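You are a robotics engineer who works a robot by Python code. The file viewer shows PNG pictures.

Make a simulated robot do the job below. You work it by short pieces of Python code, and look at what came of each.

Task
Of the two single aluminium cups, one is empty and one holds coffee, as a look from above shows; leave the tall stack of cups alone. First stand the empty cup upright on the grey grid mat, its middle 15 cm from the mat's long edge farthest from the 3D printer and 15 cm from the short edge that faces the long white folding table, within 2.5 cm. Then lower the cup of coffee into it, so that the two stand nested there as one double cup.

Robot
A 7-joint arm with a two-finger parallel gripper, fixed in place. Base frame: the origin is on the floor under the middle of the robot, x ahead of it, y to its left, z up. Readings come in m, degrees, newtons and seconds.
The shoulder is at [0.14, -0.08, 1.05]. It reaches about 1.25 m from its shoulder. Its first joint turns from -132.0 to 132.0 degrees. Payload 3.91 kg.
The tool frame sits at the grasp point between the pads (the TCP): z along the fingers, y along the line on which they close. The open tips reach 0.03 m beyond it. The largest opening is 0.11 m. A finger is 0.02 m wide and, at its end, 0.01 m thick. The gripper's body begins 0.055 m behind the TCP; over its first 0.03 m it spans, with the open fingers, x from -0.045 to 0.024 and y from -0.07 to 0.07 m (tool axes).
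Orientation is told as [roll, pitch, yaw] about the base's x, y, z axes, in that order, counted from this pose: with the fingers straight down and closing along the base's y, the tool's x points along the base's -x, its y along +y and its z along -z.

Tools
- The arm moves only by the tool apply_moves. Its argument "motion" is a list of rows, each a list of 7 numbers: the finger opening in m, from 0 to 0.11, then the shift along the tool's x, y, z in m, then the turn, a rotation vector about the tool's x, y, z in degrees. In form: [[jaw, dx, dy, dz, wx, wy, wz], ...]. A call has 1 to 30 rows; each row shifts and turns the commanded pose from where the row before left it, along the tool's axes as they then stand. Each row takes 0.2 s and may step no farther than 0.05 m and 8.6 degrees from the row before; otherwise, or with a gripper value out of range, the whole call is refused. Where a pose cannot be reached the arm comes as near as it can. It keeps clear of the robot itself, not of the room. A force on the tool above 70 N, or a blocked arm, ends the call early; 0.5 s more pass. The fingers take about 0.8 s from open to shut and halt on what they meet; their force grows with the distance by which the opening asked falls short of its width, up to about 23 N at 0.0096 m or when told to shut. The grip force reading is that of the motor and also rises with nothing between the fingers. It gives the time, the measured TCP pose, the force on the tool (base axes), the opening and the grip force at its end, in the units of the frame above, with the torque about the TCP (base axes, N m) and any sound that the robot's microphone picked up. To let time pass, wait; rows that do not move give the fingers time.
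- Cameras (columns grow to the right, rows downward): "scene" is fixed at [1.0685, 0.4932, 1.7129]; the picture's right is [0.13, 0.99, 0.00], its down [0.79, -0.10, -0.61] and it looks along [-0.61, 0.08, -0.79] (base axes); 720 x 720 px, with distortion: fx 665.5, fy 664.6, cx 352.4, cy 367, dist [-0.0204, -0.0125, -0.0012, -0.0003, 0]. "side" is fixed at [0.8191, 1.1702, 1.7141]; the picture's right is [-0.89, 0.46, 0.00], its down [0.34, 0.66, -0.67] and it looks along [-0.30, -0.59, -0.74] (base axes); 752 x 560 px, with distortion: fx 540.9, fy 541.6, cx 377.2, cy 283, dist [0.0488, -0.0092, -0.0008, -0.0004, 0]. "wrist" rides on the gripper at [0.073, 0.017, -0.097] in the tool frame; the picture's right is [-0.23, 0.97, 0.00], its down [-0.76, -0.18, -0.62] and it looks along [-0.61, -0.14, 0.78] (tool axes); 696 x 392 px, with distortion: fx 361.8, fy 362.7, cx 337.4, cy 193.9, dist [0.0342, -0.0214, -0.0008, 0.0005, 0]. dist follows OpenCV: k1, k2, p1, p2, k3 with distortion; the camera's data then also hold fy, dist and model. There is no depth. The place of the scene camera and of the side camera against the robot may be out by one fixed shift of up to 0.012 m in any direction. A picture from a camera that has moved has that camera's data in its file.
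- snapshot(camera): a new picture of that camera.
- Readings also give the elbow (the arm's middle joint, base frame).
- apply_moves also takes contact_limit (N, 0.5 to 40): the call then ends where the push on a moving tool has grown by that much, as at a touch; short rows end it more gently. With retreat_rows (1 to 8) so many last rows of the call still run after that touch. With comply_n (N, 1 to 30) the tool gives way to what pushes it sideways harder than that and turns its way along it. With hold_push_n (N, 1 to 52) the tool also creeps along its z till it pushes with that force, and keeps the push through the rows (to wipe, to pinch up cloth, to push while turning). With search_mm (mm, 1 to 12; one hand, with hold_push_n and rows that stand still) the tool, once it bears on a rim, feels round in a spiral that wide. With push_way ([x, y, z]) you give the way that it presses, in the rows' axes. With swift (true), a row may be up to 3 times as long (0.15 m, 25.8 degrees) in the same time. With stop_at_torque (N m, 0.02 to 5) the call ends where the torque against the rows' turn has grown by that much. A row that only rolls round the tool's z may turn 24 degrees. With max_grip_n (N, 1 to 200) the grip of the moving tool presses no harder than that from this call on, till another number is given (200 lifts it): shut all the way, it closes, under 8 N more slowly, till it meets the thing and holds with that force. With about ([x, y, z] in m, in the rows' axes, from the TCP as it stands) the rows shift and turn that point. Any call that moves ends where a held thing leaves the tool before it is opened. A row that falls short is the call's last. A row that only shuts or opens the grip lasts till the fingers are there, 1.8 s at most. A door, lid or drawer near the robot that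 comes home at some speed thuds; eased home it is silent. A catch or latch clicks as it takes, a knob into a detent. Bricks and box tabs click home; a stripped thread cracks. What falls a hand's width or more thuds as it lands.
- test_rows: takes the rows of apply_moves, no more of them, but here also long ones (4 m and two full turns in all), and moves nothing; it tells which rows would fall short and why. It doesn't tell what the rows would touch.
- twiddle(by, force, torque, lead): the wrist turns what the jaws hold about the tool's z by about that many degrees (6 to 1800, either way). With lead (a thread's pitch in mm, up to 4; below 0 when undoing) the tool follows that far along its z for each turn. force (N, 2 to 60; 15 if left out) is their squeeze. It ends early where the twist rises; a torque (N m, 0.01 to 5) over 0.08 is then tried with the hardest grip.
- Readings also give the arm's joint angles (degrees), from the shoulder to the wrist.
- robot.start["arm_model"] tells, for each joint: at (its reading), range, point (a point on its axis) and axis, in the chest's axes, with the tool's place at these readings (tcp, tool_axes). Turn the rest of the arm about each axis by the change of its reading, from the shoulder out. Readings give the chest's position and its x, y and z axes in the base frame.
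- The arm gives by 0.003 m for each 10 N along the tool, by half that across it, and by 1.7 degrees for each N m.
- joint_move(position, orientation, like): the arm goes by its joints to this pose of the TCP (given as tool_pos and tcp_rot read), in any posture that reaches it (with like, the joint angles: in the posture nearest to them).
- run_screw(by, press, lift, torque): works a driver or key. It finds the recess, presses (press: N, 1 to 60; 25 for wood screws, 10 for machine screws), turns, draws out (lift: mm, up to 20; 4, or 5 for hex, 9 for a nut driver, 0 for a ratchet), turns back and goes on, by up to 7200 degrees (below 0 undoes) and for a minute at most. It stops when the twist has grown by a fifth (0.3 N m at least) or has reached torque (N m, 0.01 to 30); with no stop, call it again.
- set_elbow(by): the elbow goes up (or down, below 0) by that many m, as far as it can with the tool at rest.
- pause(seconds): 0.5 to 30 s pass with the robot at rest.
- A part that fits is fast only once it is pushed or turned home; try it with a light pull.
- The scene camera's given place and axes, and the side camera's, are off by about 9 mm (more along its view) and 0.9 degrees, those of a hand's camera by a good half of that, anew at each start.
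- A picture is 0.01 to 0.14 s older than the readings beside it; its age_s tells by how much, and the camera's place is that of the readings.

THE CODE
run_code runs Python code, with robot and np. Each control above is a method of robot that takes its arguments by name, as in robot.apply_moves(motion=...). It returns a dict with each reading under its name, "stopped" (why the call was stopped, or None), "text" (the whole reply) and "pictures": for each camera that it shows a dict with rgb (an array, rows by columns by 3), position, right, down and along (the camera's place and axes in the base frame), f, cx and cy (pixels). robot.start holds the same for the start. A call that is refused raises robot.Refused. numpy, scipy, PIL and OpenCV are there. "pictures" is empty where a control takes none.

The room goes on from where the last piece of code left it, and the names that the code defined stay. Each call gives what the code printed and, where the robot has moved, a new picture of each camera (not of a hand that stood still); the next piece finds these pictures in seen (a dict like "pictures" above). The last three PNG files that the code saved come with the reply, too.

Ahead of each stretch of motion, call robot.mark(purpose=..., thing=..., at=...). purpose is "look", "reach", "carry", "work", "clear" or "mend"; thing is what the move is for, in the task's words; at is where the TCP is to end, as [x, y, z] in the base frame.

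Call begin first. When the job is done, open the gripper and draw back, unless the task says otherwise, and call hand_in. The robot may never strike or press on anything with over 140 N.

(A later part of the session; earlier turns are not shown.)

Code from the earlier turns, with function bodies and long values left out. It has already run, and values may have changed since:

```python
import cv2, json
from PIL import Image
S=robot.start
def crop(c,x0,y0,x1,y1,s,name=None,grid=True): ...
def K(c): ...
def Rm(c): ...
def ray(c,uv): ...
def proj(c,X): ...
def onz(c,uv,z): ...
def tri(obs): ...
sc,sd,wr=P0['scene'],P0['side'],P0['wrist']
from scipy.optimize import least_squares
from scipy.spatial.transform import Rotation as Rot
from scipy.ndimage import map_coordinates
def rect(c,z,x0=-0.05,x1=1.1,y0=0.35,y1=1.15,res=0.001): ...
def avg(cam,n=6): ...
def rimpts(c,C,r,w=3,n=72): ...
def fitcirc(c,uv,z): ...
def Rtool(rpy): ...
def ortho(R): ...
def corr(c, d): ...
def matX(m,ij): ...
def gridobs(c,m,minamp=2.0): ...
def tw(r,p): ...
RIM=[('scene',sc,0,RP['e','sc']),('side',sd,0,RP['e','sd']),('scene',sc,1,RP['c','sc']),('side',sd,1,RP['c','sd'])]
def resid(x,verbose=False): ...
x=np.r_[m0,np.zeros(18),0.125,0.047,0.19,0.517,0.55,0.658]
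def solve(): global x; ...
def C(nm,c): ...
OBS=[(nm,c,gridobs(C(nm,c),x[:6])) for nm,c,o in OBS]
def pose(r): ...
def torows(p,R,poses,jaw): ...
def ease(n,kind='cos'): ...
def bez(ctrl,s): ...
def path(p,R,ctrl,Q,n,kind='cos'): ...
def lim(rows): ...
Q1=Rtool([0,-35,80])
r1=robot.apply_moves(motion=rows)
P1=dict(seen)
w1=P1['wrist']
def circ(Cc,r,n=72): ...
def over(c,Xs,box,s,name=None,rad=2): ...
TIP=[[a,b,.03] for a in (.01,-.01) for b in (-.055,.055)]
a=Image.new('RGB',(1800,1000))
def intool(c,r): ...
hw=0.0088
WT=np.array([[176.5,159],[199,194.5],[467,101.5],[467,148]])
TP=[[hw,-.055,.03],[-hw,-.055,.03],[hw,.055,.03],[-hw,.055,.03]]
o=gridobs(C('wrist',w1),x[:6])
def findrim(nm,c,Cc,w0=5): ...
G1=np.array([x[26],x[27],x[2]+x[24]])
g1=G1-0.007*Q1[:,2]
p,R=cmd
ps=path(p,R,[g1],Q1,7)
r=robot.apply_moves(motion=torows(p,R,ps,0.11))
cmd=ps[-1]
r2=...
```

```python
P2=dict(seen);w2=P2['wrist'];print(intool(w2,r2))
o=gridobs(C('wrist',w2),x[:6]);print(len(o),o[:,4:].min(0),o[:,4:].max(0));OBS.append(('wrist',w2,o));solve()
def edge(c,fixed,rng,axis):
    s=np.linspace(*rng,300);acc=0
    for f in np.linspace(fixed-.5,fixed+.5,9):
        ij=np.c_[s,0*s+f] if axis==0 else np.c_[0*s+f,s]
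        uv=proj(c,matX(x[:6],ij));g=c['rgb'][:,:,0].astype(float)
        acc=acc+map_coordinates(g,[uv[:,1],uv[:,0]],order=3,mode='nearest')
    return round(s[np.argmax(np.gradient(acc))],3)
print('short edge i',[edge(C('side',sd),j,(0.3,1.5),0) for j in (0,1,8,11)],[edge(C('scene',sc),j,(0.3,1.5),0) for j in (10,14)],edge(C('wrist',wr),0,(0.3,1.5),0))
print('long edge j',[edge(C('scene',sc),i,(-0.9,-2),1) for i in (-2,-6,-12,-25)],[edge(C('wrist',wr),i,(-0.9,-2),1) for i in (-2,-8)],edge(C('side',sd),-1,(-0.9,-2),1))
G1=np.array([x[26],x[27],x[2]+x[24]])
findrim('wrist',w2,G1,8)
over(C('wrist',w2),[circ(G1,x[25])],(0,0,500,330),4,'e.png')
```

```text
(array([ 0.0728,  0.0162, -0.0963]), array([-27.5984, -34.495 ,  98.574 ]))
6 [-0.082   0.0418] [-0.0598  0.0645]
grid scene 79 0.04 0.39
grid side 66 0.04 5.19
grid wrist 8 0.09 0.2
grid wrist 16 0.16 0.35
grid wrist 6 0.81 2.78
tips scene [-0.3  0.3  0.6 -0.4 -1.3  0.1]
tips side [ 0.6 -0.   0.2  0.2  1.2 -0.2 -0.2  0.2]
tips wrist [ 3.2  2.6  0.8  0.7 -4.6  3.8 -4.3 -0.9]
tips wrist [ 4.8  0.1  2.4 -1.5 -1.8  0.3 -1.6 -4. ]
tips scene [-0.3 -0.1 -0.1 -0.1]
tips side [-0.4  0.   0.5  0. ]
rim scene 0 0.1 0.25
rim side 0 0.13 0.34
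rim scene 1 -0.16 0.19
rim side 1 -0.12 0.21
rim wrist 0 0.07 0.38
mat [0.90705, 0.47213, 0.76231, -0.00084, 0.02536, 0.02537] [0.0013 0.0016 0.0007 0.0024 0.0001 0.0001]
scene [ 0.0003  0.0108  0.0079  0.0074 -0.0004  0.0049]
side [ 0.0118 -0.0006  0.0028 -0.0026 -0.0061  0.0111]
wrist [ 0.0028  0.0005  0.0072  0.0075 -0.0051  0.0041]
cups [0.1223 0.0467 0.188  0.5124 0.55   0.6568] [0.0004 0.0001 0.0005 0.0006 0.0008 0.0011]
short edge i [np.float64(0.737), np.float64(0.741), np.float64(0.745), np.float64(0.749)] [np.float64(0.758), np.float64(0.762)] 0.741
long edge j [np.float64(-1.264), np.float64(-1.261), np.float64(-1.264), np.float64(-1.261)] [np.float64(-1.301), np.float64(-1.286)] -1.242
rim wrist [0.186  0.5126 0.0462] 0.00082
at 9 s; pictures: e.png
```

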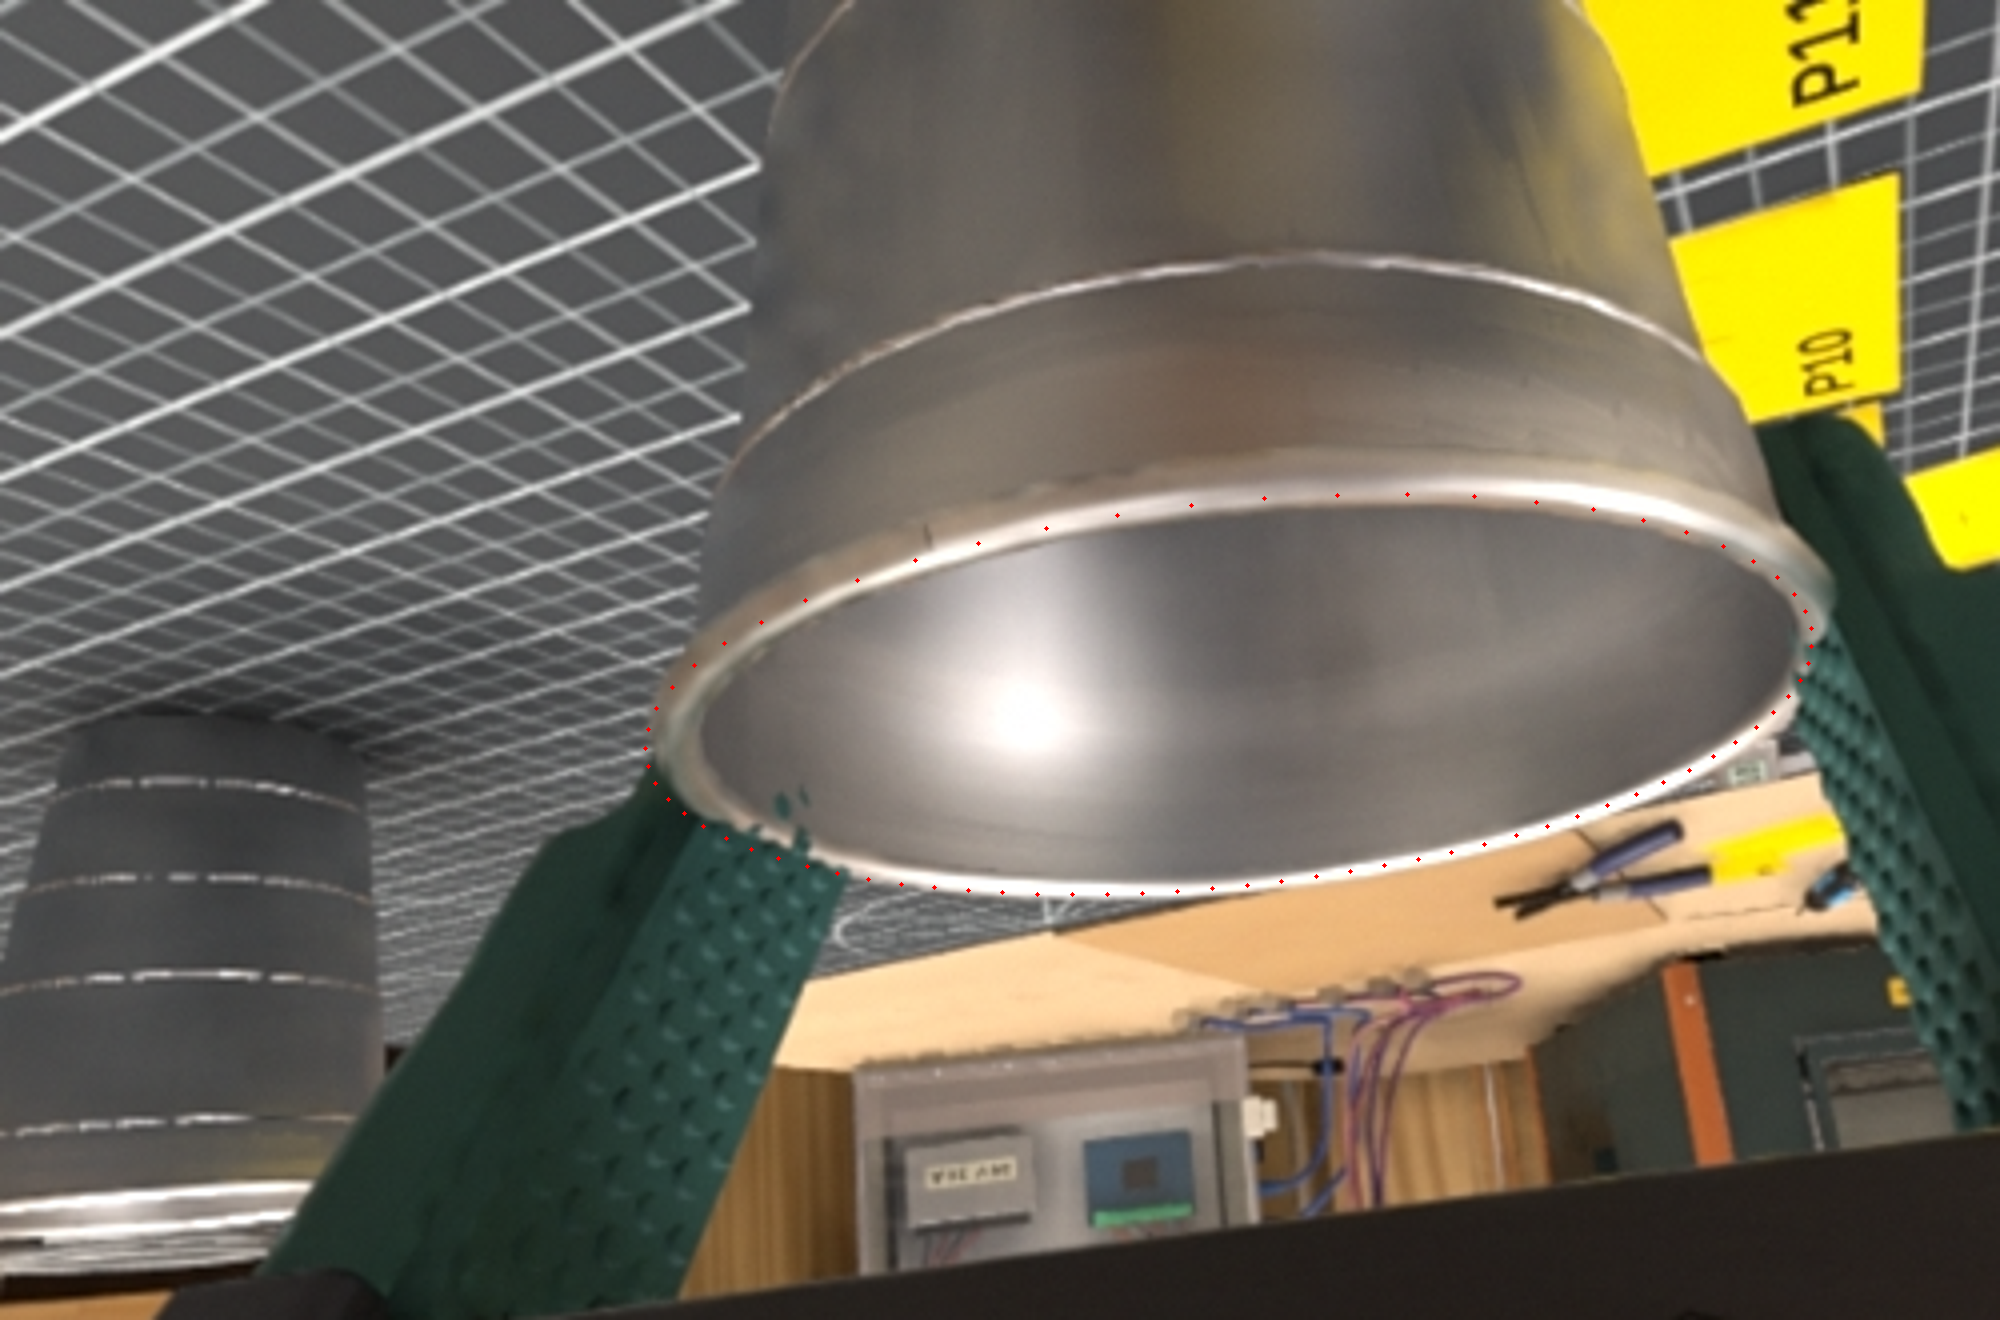

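```python
def target(): return matX(x[:6],[0.745-0.15/x[4],-1.265+0.15/x[5]])[0]
T=target();print(T)
p,R=pose(r2)
off=R.T@(np.array([0.1865,0.5126,G1[2]])-p);print(off)
Q2=Rtool([0,-35,50])
e2=np.array([T[0],T[1],G1[2]])-Q2@off
up=np.array([0,0,1.])
ps=path(p,R,[p+0.12*up,np.array([0.40,0.48,0.99]),np.array([0.62,0.47,0.99]),e2+0.13*up,e2+0.008*up],Q2,26)
rows=torows(p,R,ps,0);print(lim(rows),e2,min(np.linalg.norm(q[:2]-x[28:30]) for q,_ in ps))
t=robot.test_rows(motion=rows)['text'];print(t)
if t.startswith('every row is in reach'):
    robot.mark(purpose='carry',thing='empty cup',at=e2.round(4).tolist())
    r3=robot.apply_moves(motion=rows);print(r3['text']);cmd=ps[-1]
```

```text
[0.776  0.5902 0.7623]
[-0.0004 -0.0002  0.0079]
(np.float64(0.041605000622336054), np.float64(1.8140770378426097)) [0.7728 0.5865 0.8908] 0.1459300407953712
every row is in reach
time: 14.7
tool_pos: [0.7738, 0.5872, 0.8993]
tcp_rot: [0.0, -35.0, 50.2]
force: [0.2, 0.4, 0.3]
torque: [-0.01, -0.01, 0.0]
width: 0.0866
gripper_force: 7.9
joint angles: [-52.8, 46.6, -10.1, 89.4, -136.8, -12.3, 138.1]
elbow: [0.4026, 0.2526, 1.389]
joints allow a turn about the tool's z of: [50.0, -330.0]
chest position: [0.1407, -0.0004, 1.0494]
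chest axes: [[1.0, 0.0, -0.0001], [0.0, 1.0, 0.0], [0.0001, 0.0, 1.0]]
at 15 s; pictures: scene, wrist, side
```

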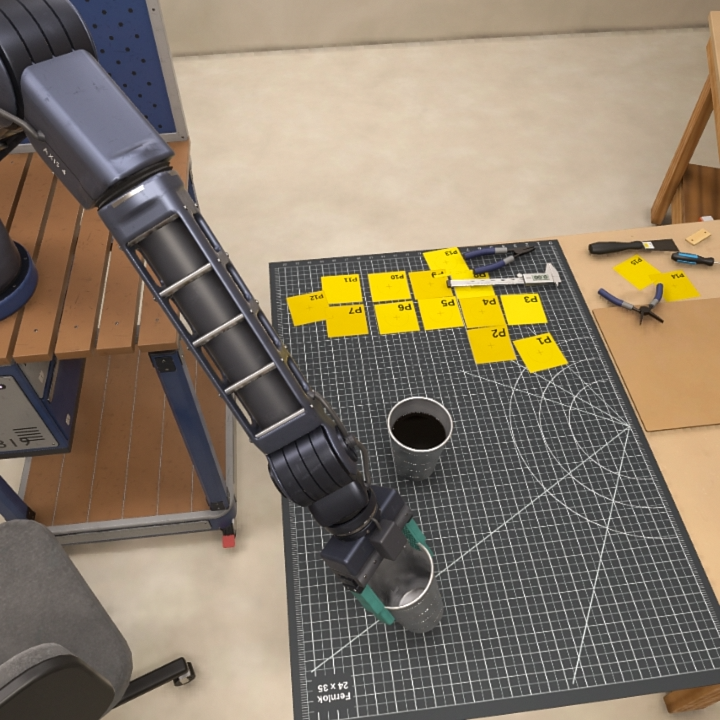

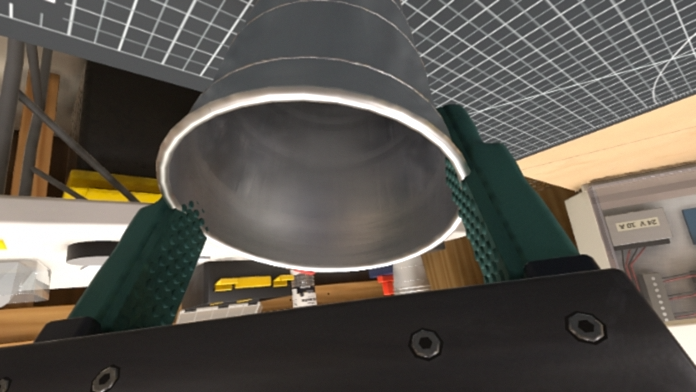

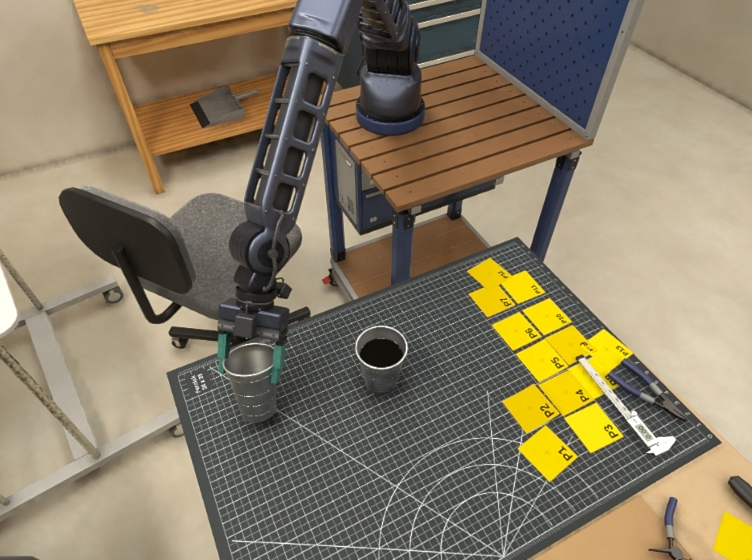

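```python
P3=dict(seen);w3=P3['wrist']
def circ3(Cc,n,r,N=72):
    n=np.array(n)/np.linalg.norm(n);a=np.cross(n,[1,0,0]);a/=np.linalg.norm(a);b=np.cross(n,a)
    th=np.linspace(0,2*np.pi,N,endpoint=False);return np.array(Cc)+r*(np.cos(th)[:,None]*a+np.sin(th)[:,None]*b)
def snap(c,uv,w):
    g=c['rgb'].astype(float).min(2);c0=uv.mean(0);out=[]
    for p in uv:
        d=(p-c0)/np.linalg.norm(p-c0);s=np.linspace(-w,w,61);q=p+s[:,None]*d
        v=map_coordinates(g,[q[:,1],q[:,0]],order=3);k=np.argmax(v)
        if v[k]>185 and 2<k<58: out.append(q[k])
    return np.array(out).reshape(-1,2)
def fit3(obs,a0,r):
    def f(a):
        n=np.array([a[3],a[4],1.]);e=[]
        for c,uv in obs:
            if len(uv)==0: continue
            q=proj(c,circ3(a[:3],n,r,720));k=np.argmin(((uv[:,None]-q[None])**2).sum(2),1)
            t=q[(k+1)%720]-q[k-1];t/=np.linalg.norm(t,axis=1,keepdims=True);d=uv-q[k]
            e.append(d[:,0]*t[:,1]-d[:,1]*t[:,0])
        return np.concatenate(e)
    s=least_squares(f,a0,loss='soft_l1',x_scale=[.01,.01,.01,.1,.1]);return s.x,np.std(s.fun)
cw=C('wrist',w3)
a,e=fit3([(cw,np.array([[163,170],[180,135],[240,104],[310,96],[380,107],[440,140],[465,175],[440,240],[390,263],[330,270],[270,262],[220,241.]]))],[0.776,0.59,0.893,-0.2,-0.2],x[25]);print(a,e)
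for it in range(2):
    a,e=fit3([(cw,snap(cw,proj(cw,circ3(a[:3],[a[3],a[4],1],x[25])),4))],a,x[25]);print(a,e)
aw=a.copy()
cs=[C(k,P3[k]) for k in ('wrist','scene','side')]
a,e=fit3([(c,snap(c,proj(c,circ3(a[:3],[a[3],a[4],1],x[25])),3)) for c in cs],a,x[25]);print(a,e)
n=np.array([a[3],a[4],1]);n/=np.linalg.norm(n);p,R=pose(r3)
print('tilt',np.degrees(np.arccos(n[2])),'n tool',R.T@n,'centre tool',R.T@(a[:3]-p))
bot=circ3(a[:3]-x[24]*n,n,0.03);print('lowest',bot[:,2].min()-x[2])
Xs=[circ3(a[:3],n,x[25]),bot]
im=Image.new('RGB',(1900,1000));im.paste(over(cs[1],Xs,(345,520,470,645),8),(0,0));im.paste(over(cs[2],Xs,(205,330,295,430),10),(1000,0));im.save('f.png')
over(cw,Xs,(100,0,600,330),4,'g.png')
```

```text
[ 0.7732  0.5876  0.9005 -0.1498 -0.3413] 0.8555813227131036
[ 0.7737  0.5875  0.9007 -0.1468 -0.343 ] 1.123803160439459
[ 0.7742  0.5876  0.9005 -0.1493 -0.3458] 0.7811214758968913
[ 0.773   0.5869  0.9011 -0.1383 -0.338 ] 0.8623472891937568
tilt 20.062591384430792 n tool [-0.2708 -0.1034 -0.9571] centre tool [-0.0004  0.0004 -0.0019]
lowest 0.013662845163499804
at 15 s; pictures: f.png, g.png
```

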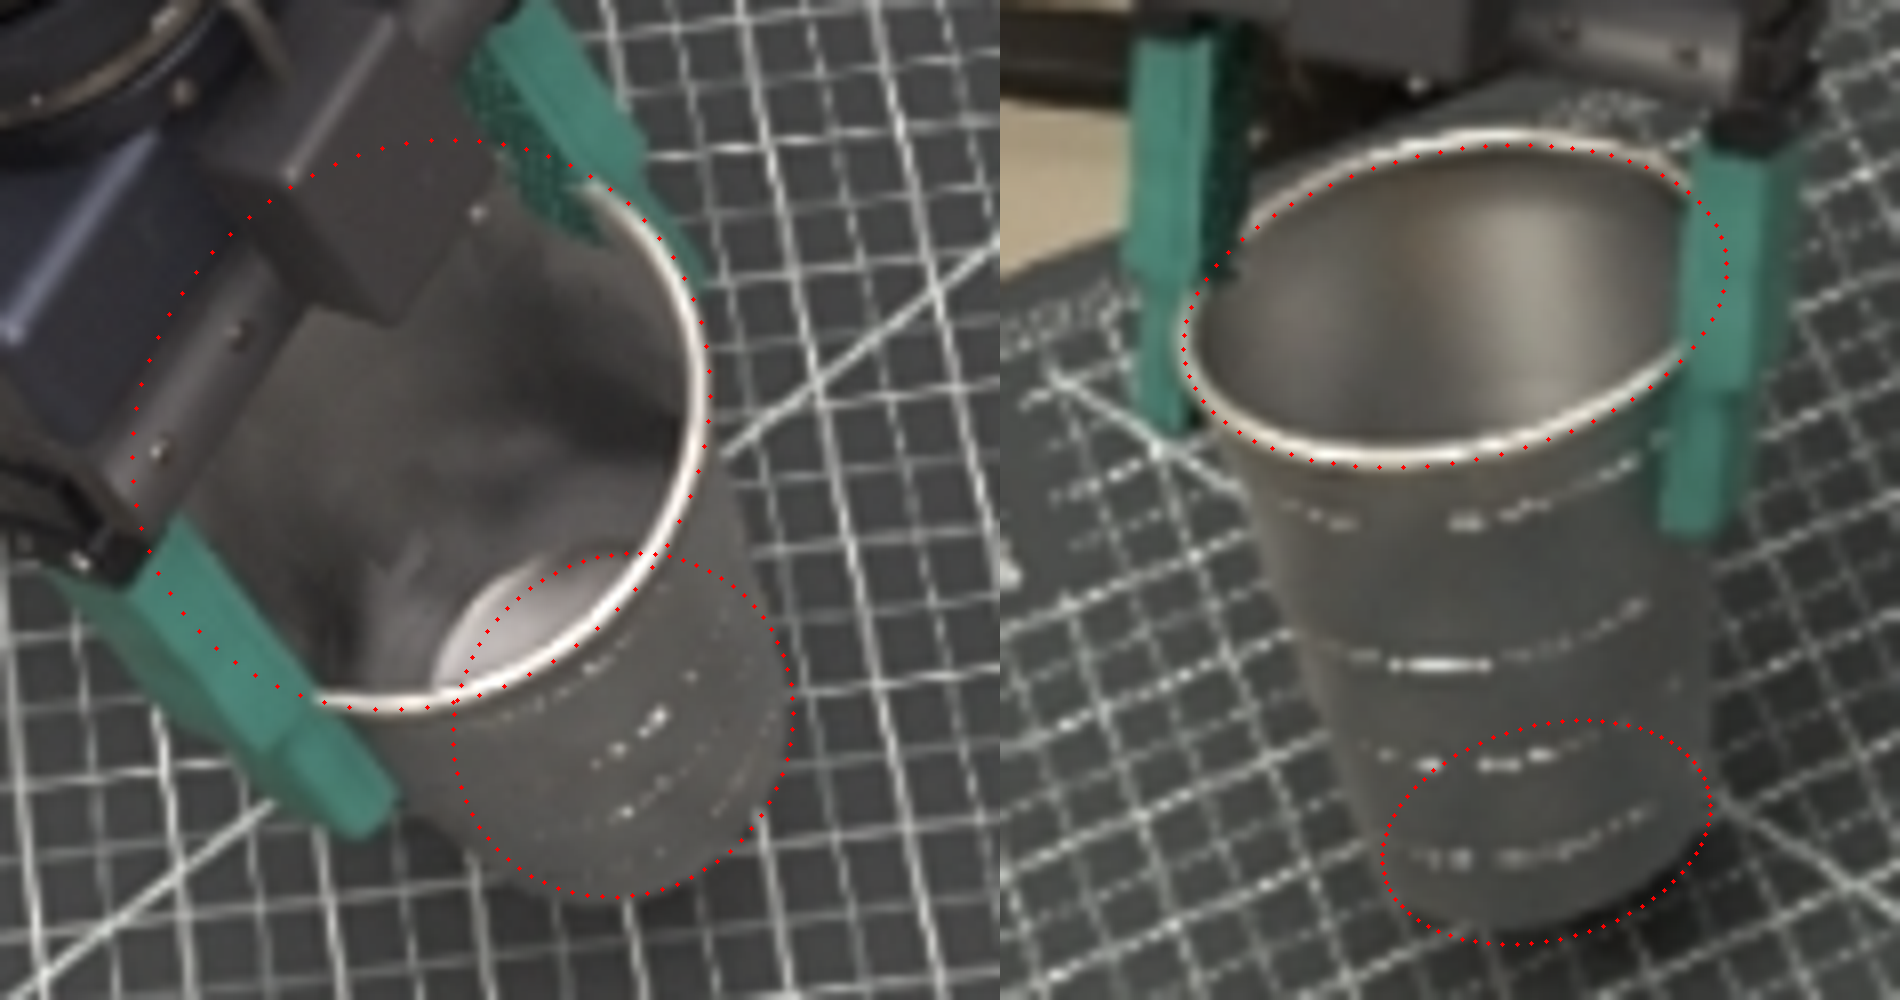

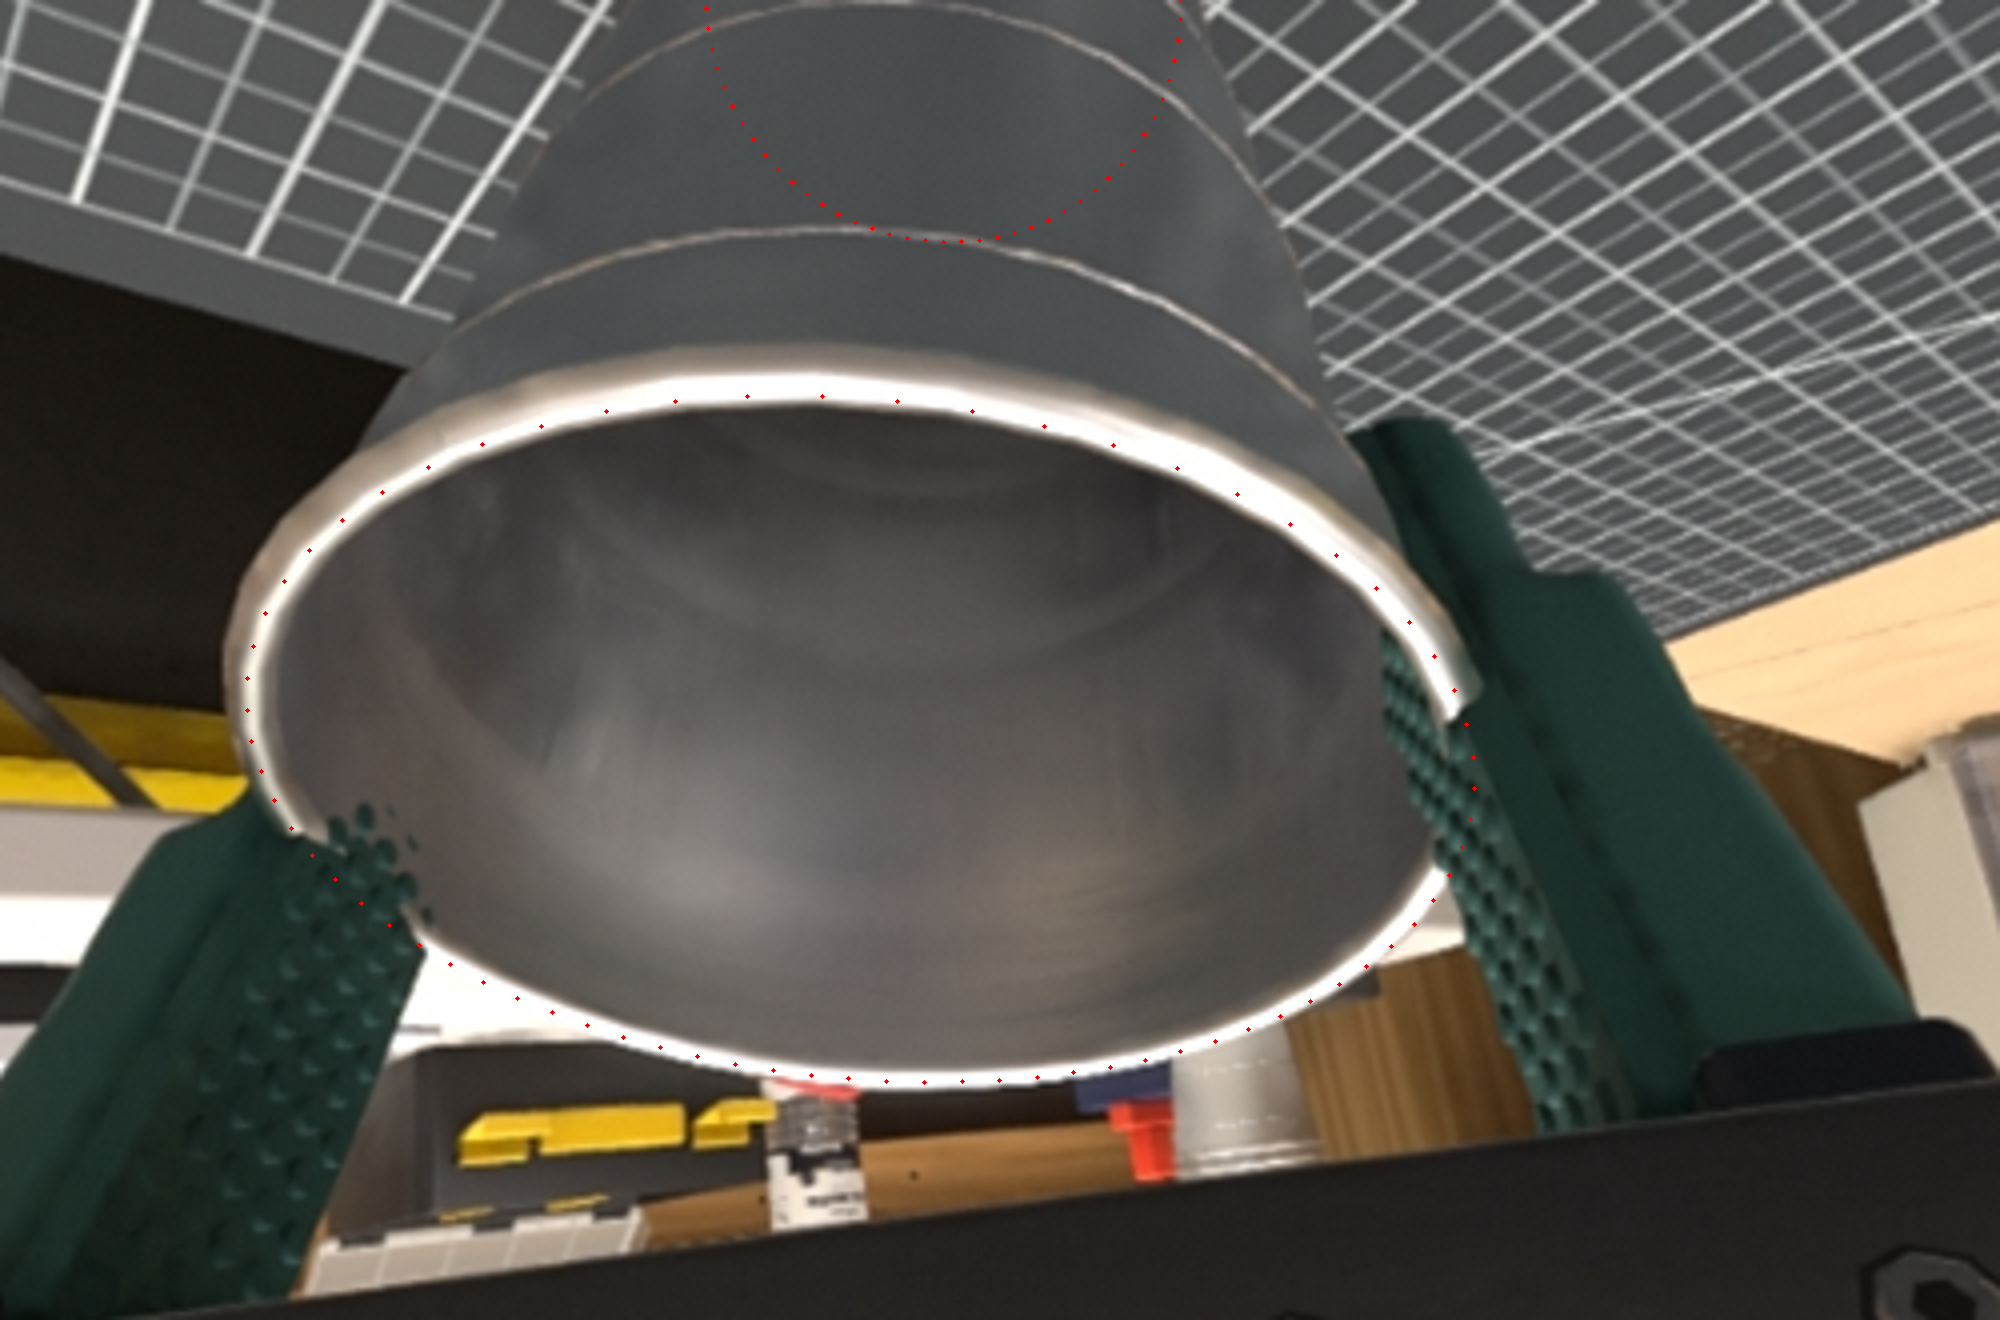

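```python
crop(w3,380,245,445,305,14).rotate(180).save('h.png')
def held(w,r,ct,nt,w0=4):
    p,R=pose(r);cw=C('wrist',w);n=R@nt;a=np.r_[p+R@ct,n[:2]/n[2]]
    for it in range(3):
        uv=snap(cw,proj(cw,circ3(a[:3],[a[3],a[4],1],x[25])),w0 if it==0 else 4)
        a,e=fit3([(cw,uv)],a,x[25])
    n=np.array([a[3],a[4],1]);n/=np.linalg.norm(n)
    print('rim',a[:3],'n',n,'tilt',round(np.degrees(np.arccos(n[2])),1),'tool',R.T@(a[:3]-p),R.T@n,'err',round(e,2),len(uv))
    return R.T@(a[:3]-p),R.T@n
p,R=pose(r3)
w=robot.snapshot(camera='wrist')['pictures']['wrist']
ct,nt=held(w,r3,R.T@(a[:3]-p),R.T@n)
def upright(R,nt):
    n=R@nt;ax=np.cross(n,up);s=np.linalg.norm(ax)
    return Rot.from_rotvec(ax/s*np.arcsin(s)).as_matrix()@R
Q3=upright(R,nt)
e3=np.array([T[0],T[1],G1[2]])-Q3@ct
ps=path(p,R,[e3+0.007*up],Q3,7);rows=torows(p,R,ps,0);print(lim(rows))
t=robot.test_rows(motion=rows)['text'];print(t)
if t.startswith('every row is in reach'):
    robot.mark(purpose='carry',thing='empty cup',at=e3.round(4).tolist())
    r4=robot.apply_moves(motion=rows);print(r4['text']);cmd=ps[-1]
    w4=robot.snapshot(camera='wrist')['pictures']['wrist']
    ct,nt=held(w4,r4,ct,nt,7)
```

```text
rim [0.774  0.5875 0.9006] n [-0.1342 -0.3228  0.9369] tilt 20.5 tool [-0.0011  0.0001 -0.0009] [-0.2639 -0.1035 -0.959 ] err 0.8 62
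(np.float64(0.002071829779241053), np.float64(4.55274350580594))
every row is in reach
time: 16.7
tool_pos: [0.7755, 0.588, 0.8909]
tcp_rot: [-6.2, -15.4, 52.6]
force: [0.8, 0.1, -0.3]
torque: [0.0, 0.01, 0.0]
width: 0.0866
gripper_force: 7.1
joint angles: [-71.3, 58.0, -42.0, 77.6, -135.8, -43.4, 148.5]
elbow: [0.3202, 0.3607, 1.3104]
joints allow a turn about the tool's z of: [30.0, -330.0]
chest position: [0.1407, -0.0003, 1.0494]
chest axes: [[1.0, 0.0, -0.0001], [0.0, 1.0, -0.0001], [0.0001, 0.0001, 1.0]]
rim [0.7758 0.5884 0.8926] n [-0.0185  0.0084  0.9998] tilt 1.2 tool [-0.0009 -0.0001 -0.0015] [-0.2611 -0.0845 -0.9616] err 0.84 46
at 17 s; pictures: scene, wrist, side, h.png
```

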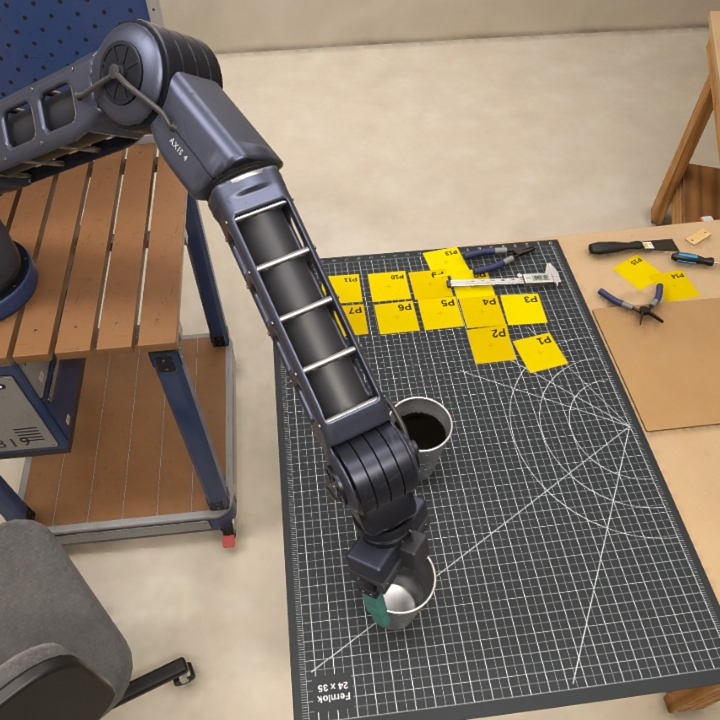

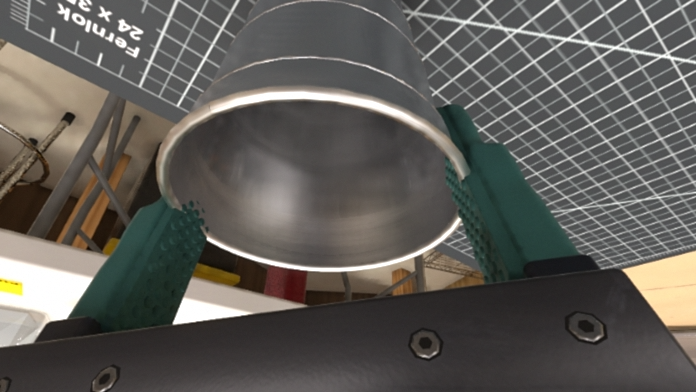

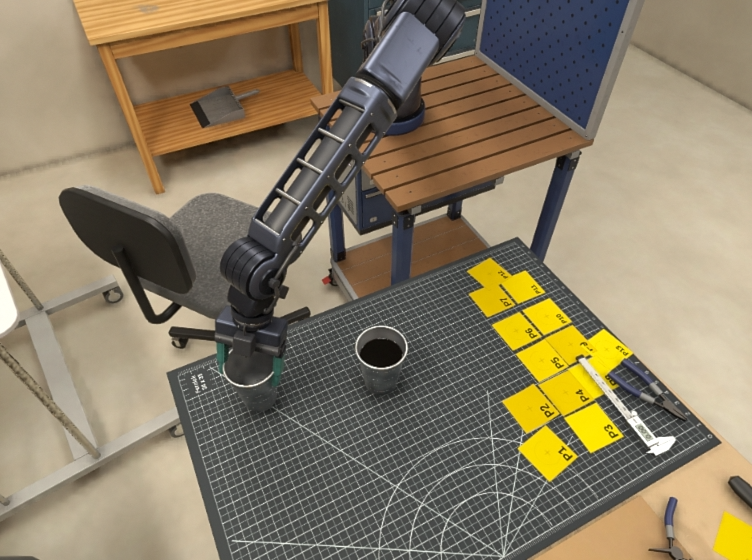

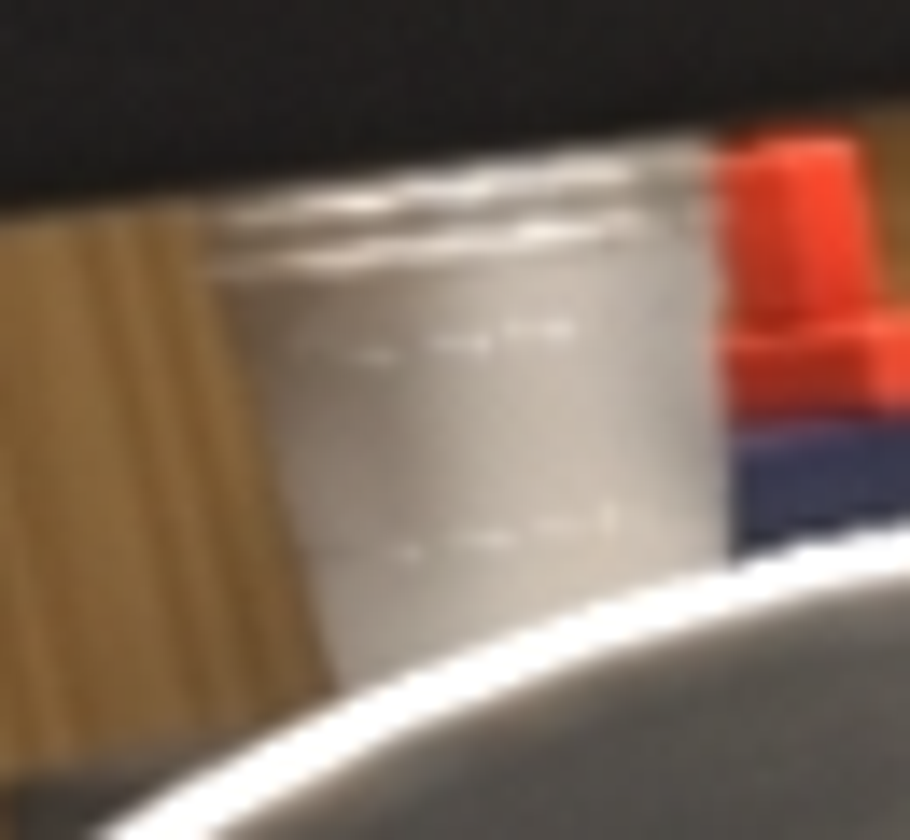

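```python
p,R=pose(r4)
d=np.array([0.0,0.001,-0.010])
ps=[(p+d*s,R) for s in (0.25,0.5,0.65,0.78,0.9,1.0)]
r5=robot.apply_moves(motion=torows(p,R,ps,0),contact_limit=2.5);print(r5['text'])
w5=robot.snapshot(camera='wrist')['pictures']['wrist']
ct,nt=held(w5,r5,ct,nt,7)
```

```text
time: 18.2
tool_pos: [0.7757, 0.5894, 0.8819]
tcp_rot: [-6.4, -15.5, 52.7]
force: [-1.1, -0.9, 0.7]
torque: [0.01, 0.03, 0.01]
width: 0.0866
gripper_force: 7.4
joint angles: [-71.2, 58.6, -41.7, 77.4, -135.4, -42.9, 148.4]
elbow: [0.321, 0.3643, 1.3043]
joints allow a turn about the tool's z of: [30.0, -330.0]
chest position: [0.1406, -0.0004, 1.0494]
chest axes: [[1.0, 0.0, 0.0], [0.0, 1.0, 0.0], [0.0, 0.0, 1.0]]
rim [0.7764 0.592  0.8837] n [-0.0195  0.0064  0.9998] tilt 1.2 tool [-0.0029  0.0009 -0.0012] [-0.2607 -0.0884 -0.9614] err 0.84 46
at 18 s; pictures: scene, wrist, side
```

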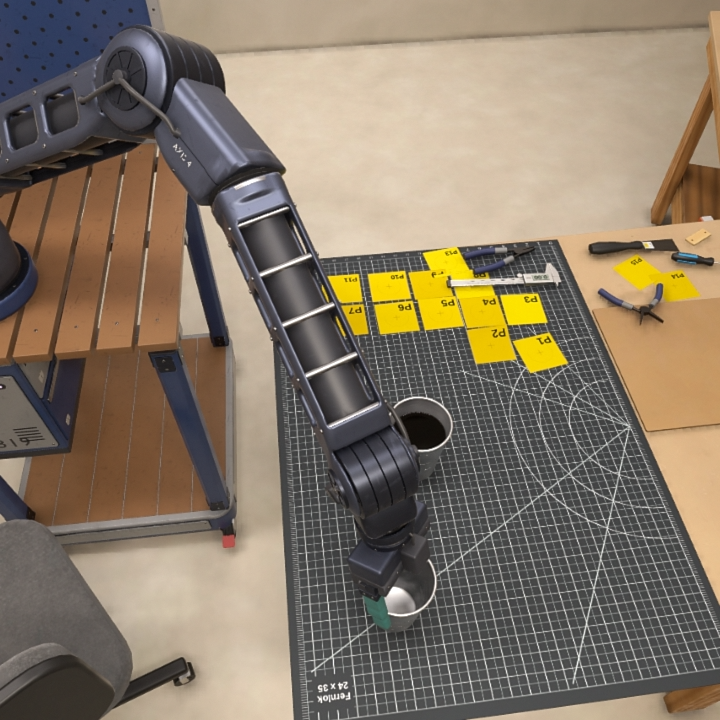

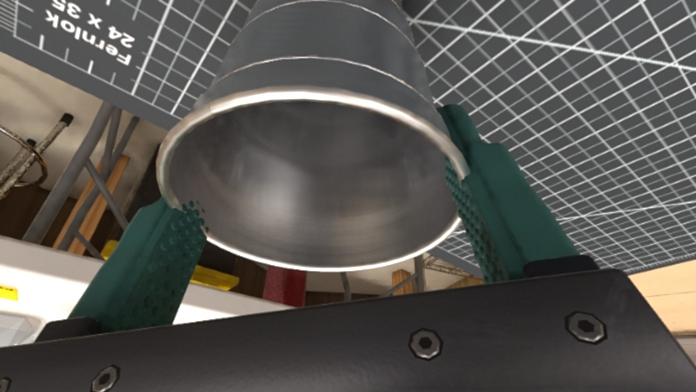

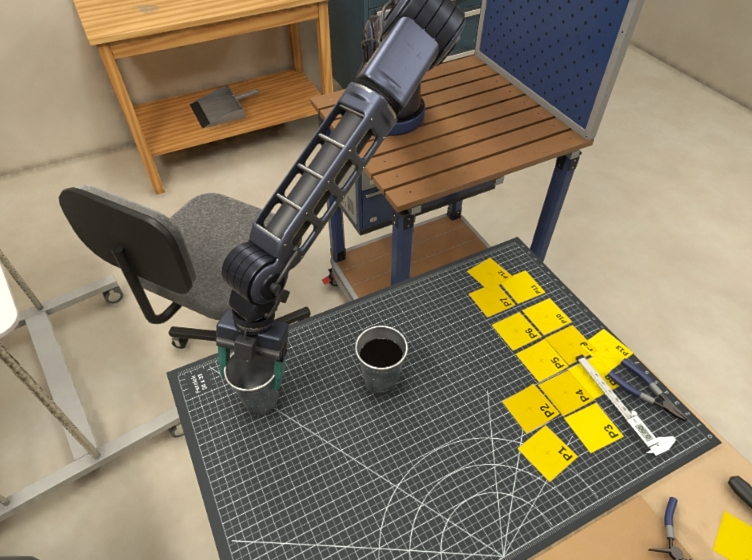

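```python
def gridcam(w):
    c=C('wrist',w);o=gridobs(c,x[:6])
    s=least_squares(lambda d:np.r_[(proj(corr(c,d),matX(x[:6],o[:,:2]))-o[:,2:4]).ravel()/0.15,d[:3]/0.004,d[3:]/0.002],np.zeros(6),x_scale=0.01,loss='soft_l1')
    c2=corr(c,s.x);print('grid n',len(o),'shift',c2['position']-c['position'],'rot',s.x[:3],'res',np.median(abs(s.fun))*.15)
    return c2
c2=gridcam(w5);p,R=pose(r5);n=R@nt;a=np.r_[p+R@ct,n[:2]/n[2]]
cw=C('wrist',w5);uv=snap(cw,proj(cw,circ3(a[:3],n,x[25])),4)
a,e=fit3([(c2,uv)],a,x[25]);print(a,a[2]-x[2],x[24])
print(robot.snapshot(camera='side')['text'])
```

```text
grid n 3 shift [ 0.     -0.0011 -0.0009] rot [ 0.     -0.0028  0.0019] res 0.03972710699253668
[ 0.7761  0.5911  0.8829 -0.0182  0.0076] 0.12057489796862797 0.1222557813580064
taken
at 18 s; pictures: none, as the robot has not moved
```

```python
AM=S['arm_model'];CH=np.array(S['chest position'])
def fk(q):
    Rr=np.eye(3);t=np.zeros(3);ax=[];pt=[]
    for k in range(7):
        a=np.array(AM['axis'][k]);a=a/np.linalg.norm(a);o=np.array(AM['point'][k])
        ax.append(Rr@a);pt.append(Rr@o+t)
        Rk=Rot.from_rotvec(a*np.radians(q[k]-AM['at'][k])).as_matrix()
        t=t+Rr@(o-Rk@o);Rr=Rr@Rk
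    P=Rr@np.array(AM['tcp'])+t
    J=np.array([np.r_[np.cross(ax[k],P-pt[k]),ax[k]] for k in range(7)]).T
    return P+CH,Rr@np.array(AM['tool_axes']).T,J,pt[3]+CH
def sim(q,ps):
    q=np.array(q,float);out=[]
    for P,Q in ps:
        for i in range(6):
            p_,R_,J,el=fk(q);q=q+np.degrees(np.linalg.pinv(J)@np.r_[P-p_,Rot.from_matrix(Q@R_.T).as_rotvec()])
        out.append(np.r_[q,el[2]])
    return np.array(out)
print(fk(r5['joint angles'])[0])
G2=np.array([x[28],x[29],x[2]+x[24]])
Q4=Rtool([0,0,80])
p,R=pose(r5);pre2=G2+0.075*up
ps=path(p,R,[p-0.09*R[:,2],p-0.12*R[:,2],pre2+0.05*up,pre2],Q4,16)
# the turn begins only as the tips leave the rim
w=Rot.from_matrix(R.T@Q4).as_rotvec();s=np.r_[np.zeros(3),ease(13)]
ps=[(q,R@Rot.from_rotvec(w*s[k]).as_matrix()) for k,(q,_) in enumerate(ps)]
rows=torows(p,R,ps,0.11);print(lim(rows))
for q,Q in ps[:8]:
    t=q+np.array(TP)@Q.T;print(np.linalg.norm(t[:,:2]-T[:2],axis=1),t[:,2]-G2[2])
print(sim(r5['joint angles'],ps+[(G2+0.018*up,Q4),(G2+0.16*up,Q4),(T+0.29*up,Q4),(T+0.15*up,Q4)])[[0,8,15,16,17,18,19]].round(1))
print(robot.test_rows(motion=rows)['text'])
```

```text
[0.7765 0.5897 0.8818]
(np.float64(0.029981527322915064), np.float64(3.939511375537908))
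[0.058  0.0594 0.0515 0.054 ] [-0.025  -0.0203 -0.0368 -0.0321]
[0.0572 0.0579 0.0525 0.0543] [-0.0166 -0.0119 -0.0284 -0.0237]
[0.0558 0.0554 0.0548 0.0553] [-0.0031  0.0016 -0.0149 -0.0102]
[0.0532 0.051  0.0596 0.0586] [0.0148 0.0194 0.0031 0.0077]
[0.0474 0.0422 0.0702 0.0676] [0.0351 0.0395 0.0235 0.0279]
[0.0383 0.0272 0.0897 0.086 ] [0.0535 0.0576 0.0423 0.0464]
[0.0358 0.0186 0.1163 0.1126] [0.0666 0.0702 0.056  0.0596]
[0.0498 0.0382 0.1463 0.143 ] [0.0743 0.0774 0.0646 0.0677]
[[ -71.4   58.3  -41.9   77.7 -135.6  -43.   148.4    1.3]
 [ -80.5   48.7  -43.6   82.1 -143.5  -54.   145.8    1.4]
 [ -84.1   49.7  -38.7   80.6 -147.   -61.2  139.3    1.4]
 [ -83.3   52.9  -37.1   81.7 -145.1  -57.1  138.1    1.3]
 [ -84.9   45.7  -41.    77.6 -149.5  -67.8  141.2    1.4]
 [ -64.8   54.   -39.7   59.6 -147.9  -76.2  130.2    1.3]
 [ -64.7   60.   -37.2   64.7 -145.   -65.7  127.9    1.3]]
every row is in reach
at 18 s; pictures: scene, wrist, side
```

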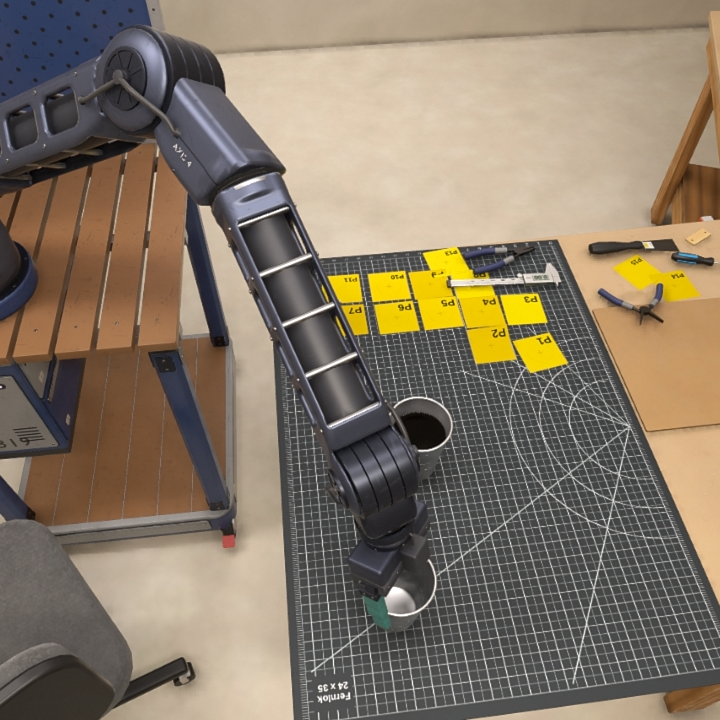

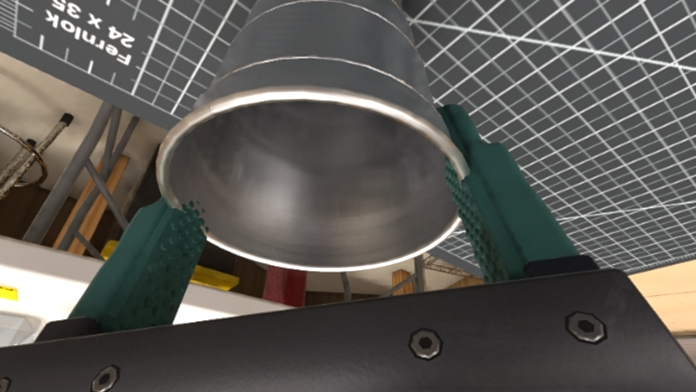

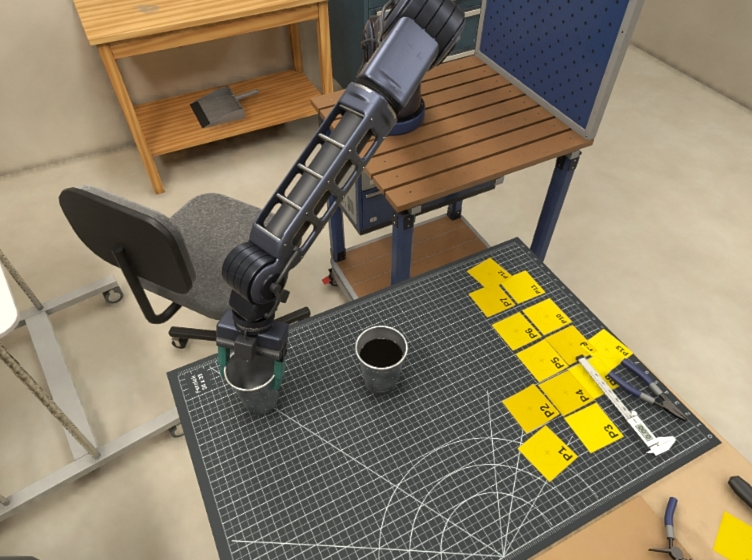

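```python
robot.mark(purpose='clear',thing='empty cup',at=p.round(4).tolist())
r6=robot.apply_moves(motion=[[0.11,0,0,0,0,0,0]]);print(r6['text'])
w6=robot.snapshot(camera='wrist')['pictures']['wrist']
ct,nt=held(w6,r6,ct,nt,9)
if r6['width']>0.107 and abs(ct[1])<0.004 and (pose(r6)[1]@nt)[2]>0.998:
    robot.mark(purpose='reach',thing='cup of coffee',at=(G2+0.018*up).round(4).tolist())
    r7=robot.apply_moves(motion=rows);print(r7['text'],pre2);cmd=ps[-1]
```

```text
time: 19.0
tool_pos: [0.7757, 0.5894, 0.8816]
tcp_rot: [-6.3, -15.5, 52.7]
force: [1.0, -0.4, -0.5]
mean force: [0.21, -0.33, 0.76]
torque: [0.01, -0.02, -0.02]
width: 0.1097
gripper_force: 0.0
joint angles: [-71.2, 58.7, -41.7, 77.4, -135.4, -42.9, 148.3]
elbow: [0.321, 0.3643, 1.3043]
joints allow a turn about the tool's z of: [30.0, -330.0]
chest position: [0.1407, -0.0003, 1.0494]
chest axes: [[1.0, 0.0, -0.0001], [0.0, 1.0, 0.0], [0.0001, 0.0, 1.0]]
rim [0.7767 0.5903 0.8839] n [-0.0132  0.0024  0.9999] tilt 0.8 tool [-0.0019 -0.0004 -0.0019] [-0.2613 -0.094  -0.9607] err 0.95 60
time: 22.7
tool_pos: [0.551, 0.6571, 0.9589]
tcp_rot: [0.2, -0.1, 80.1]
force: [-0.4, 0.2, 0.3]
torque: [0.0, -0.01, -0.03]
width: 0.1097
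gripper_force: 0.0
joint angles: [-86.0, 51.3, -42.7, 80.5, -143.1, -62.6, 136.8]
elbow: [0.1996, 0.3572, 1.3642]
joints allow a turn about the tool's z of: [40.0, -320.0]
chest position: [0.1406, -0.0003, 1.0494]
chest axes: [[1.0, 0.0, 0.0], [0.0, 1.0, -0.0001], [0.0, 0.0001, 1.0]] [0.55   0.6568 0.9596]
at 23 s; pictures: scene, wrist, side
```

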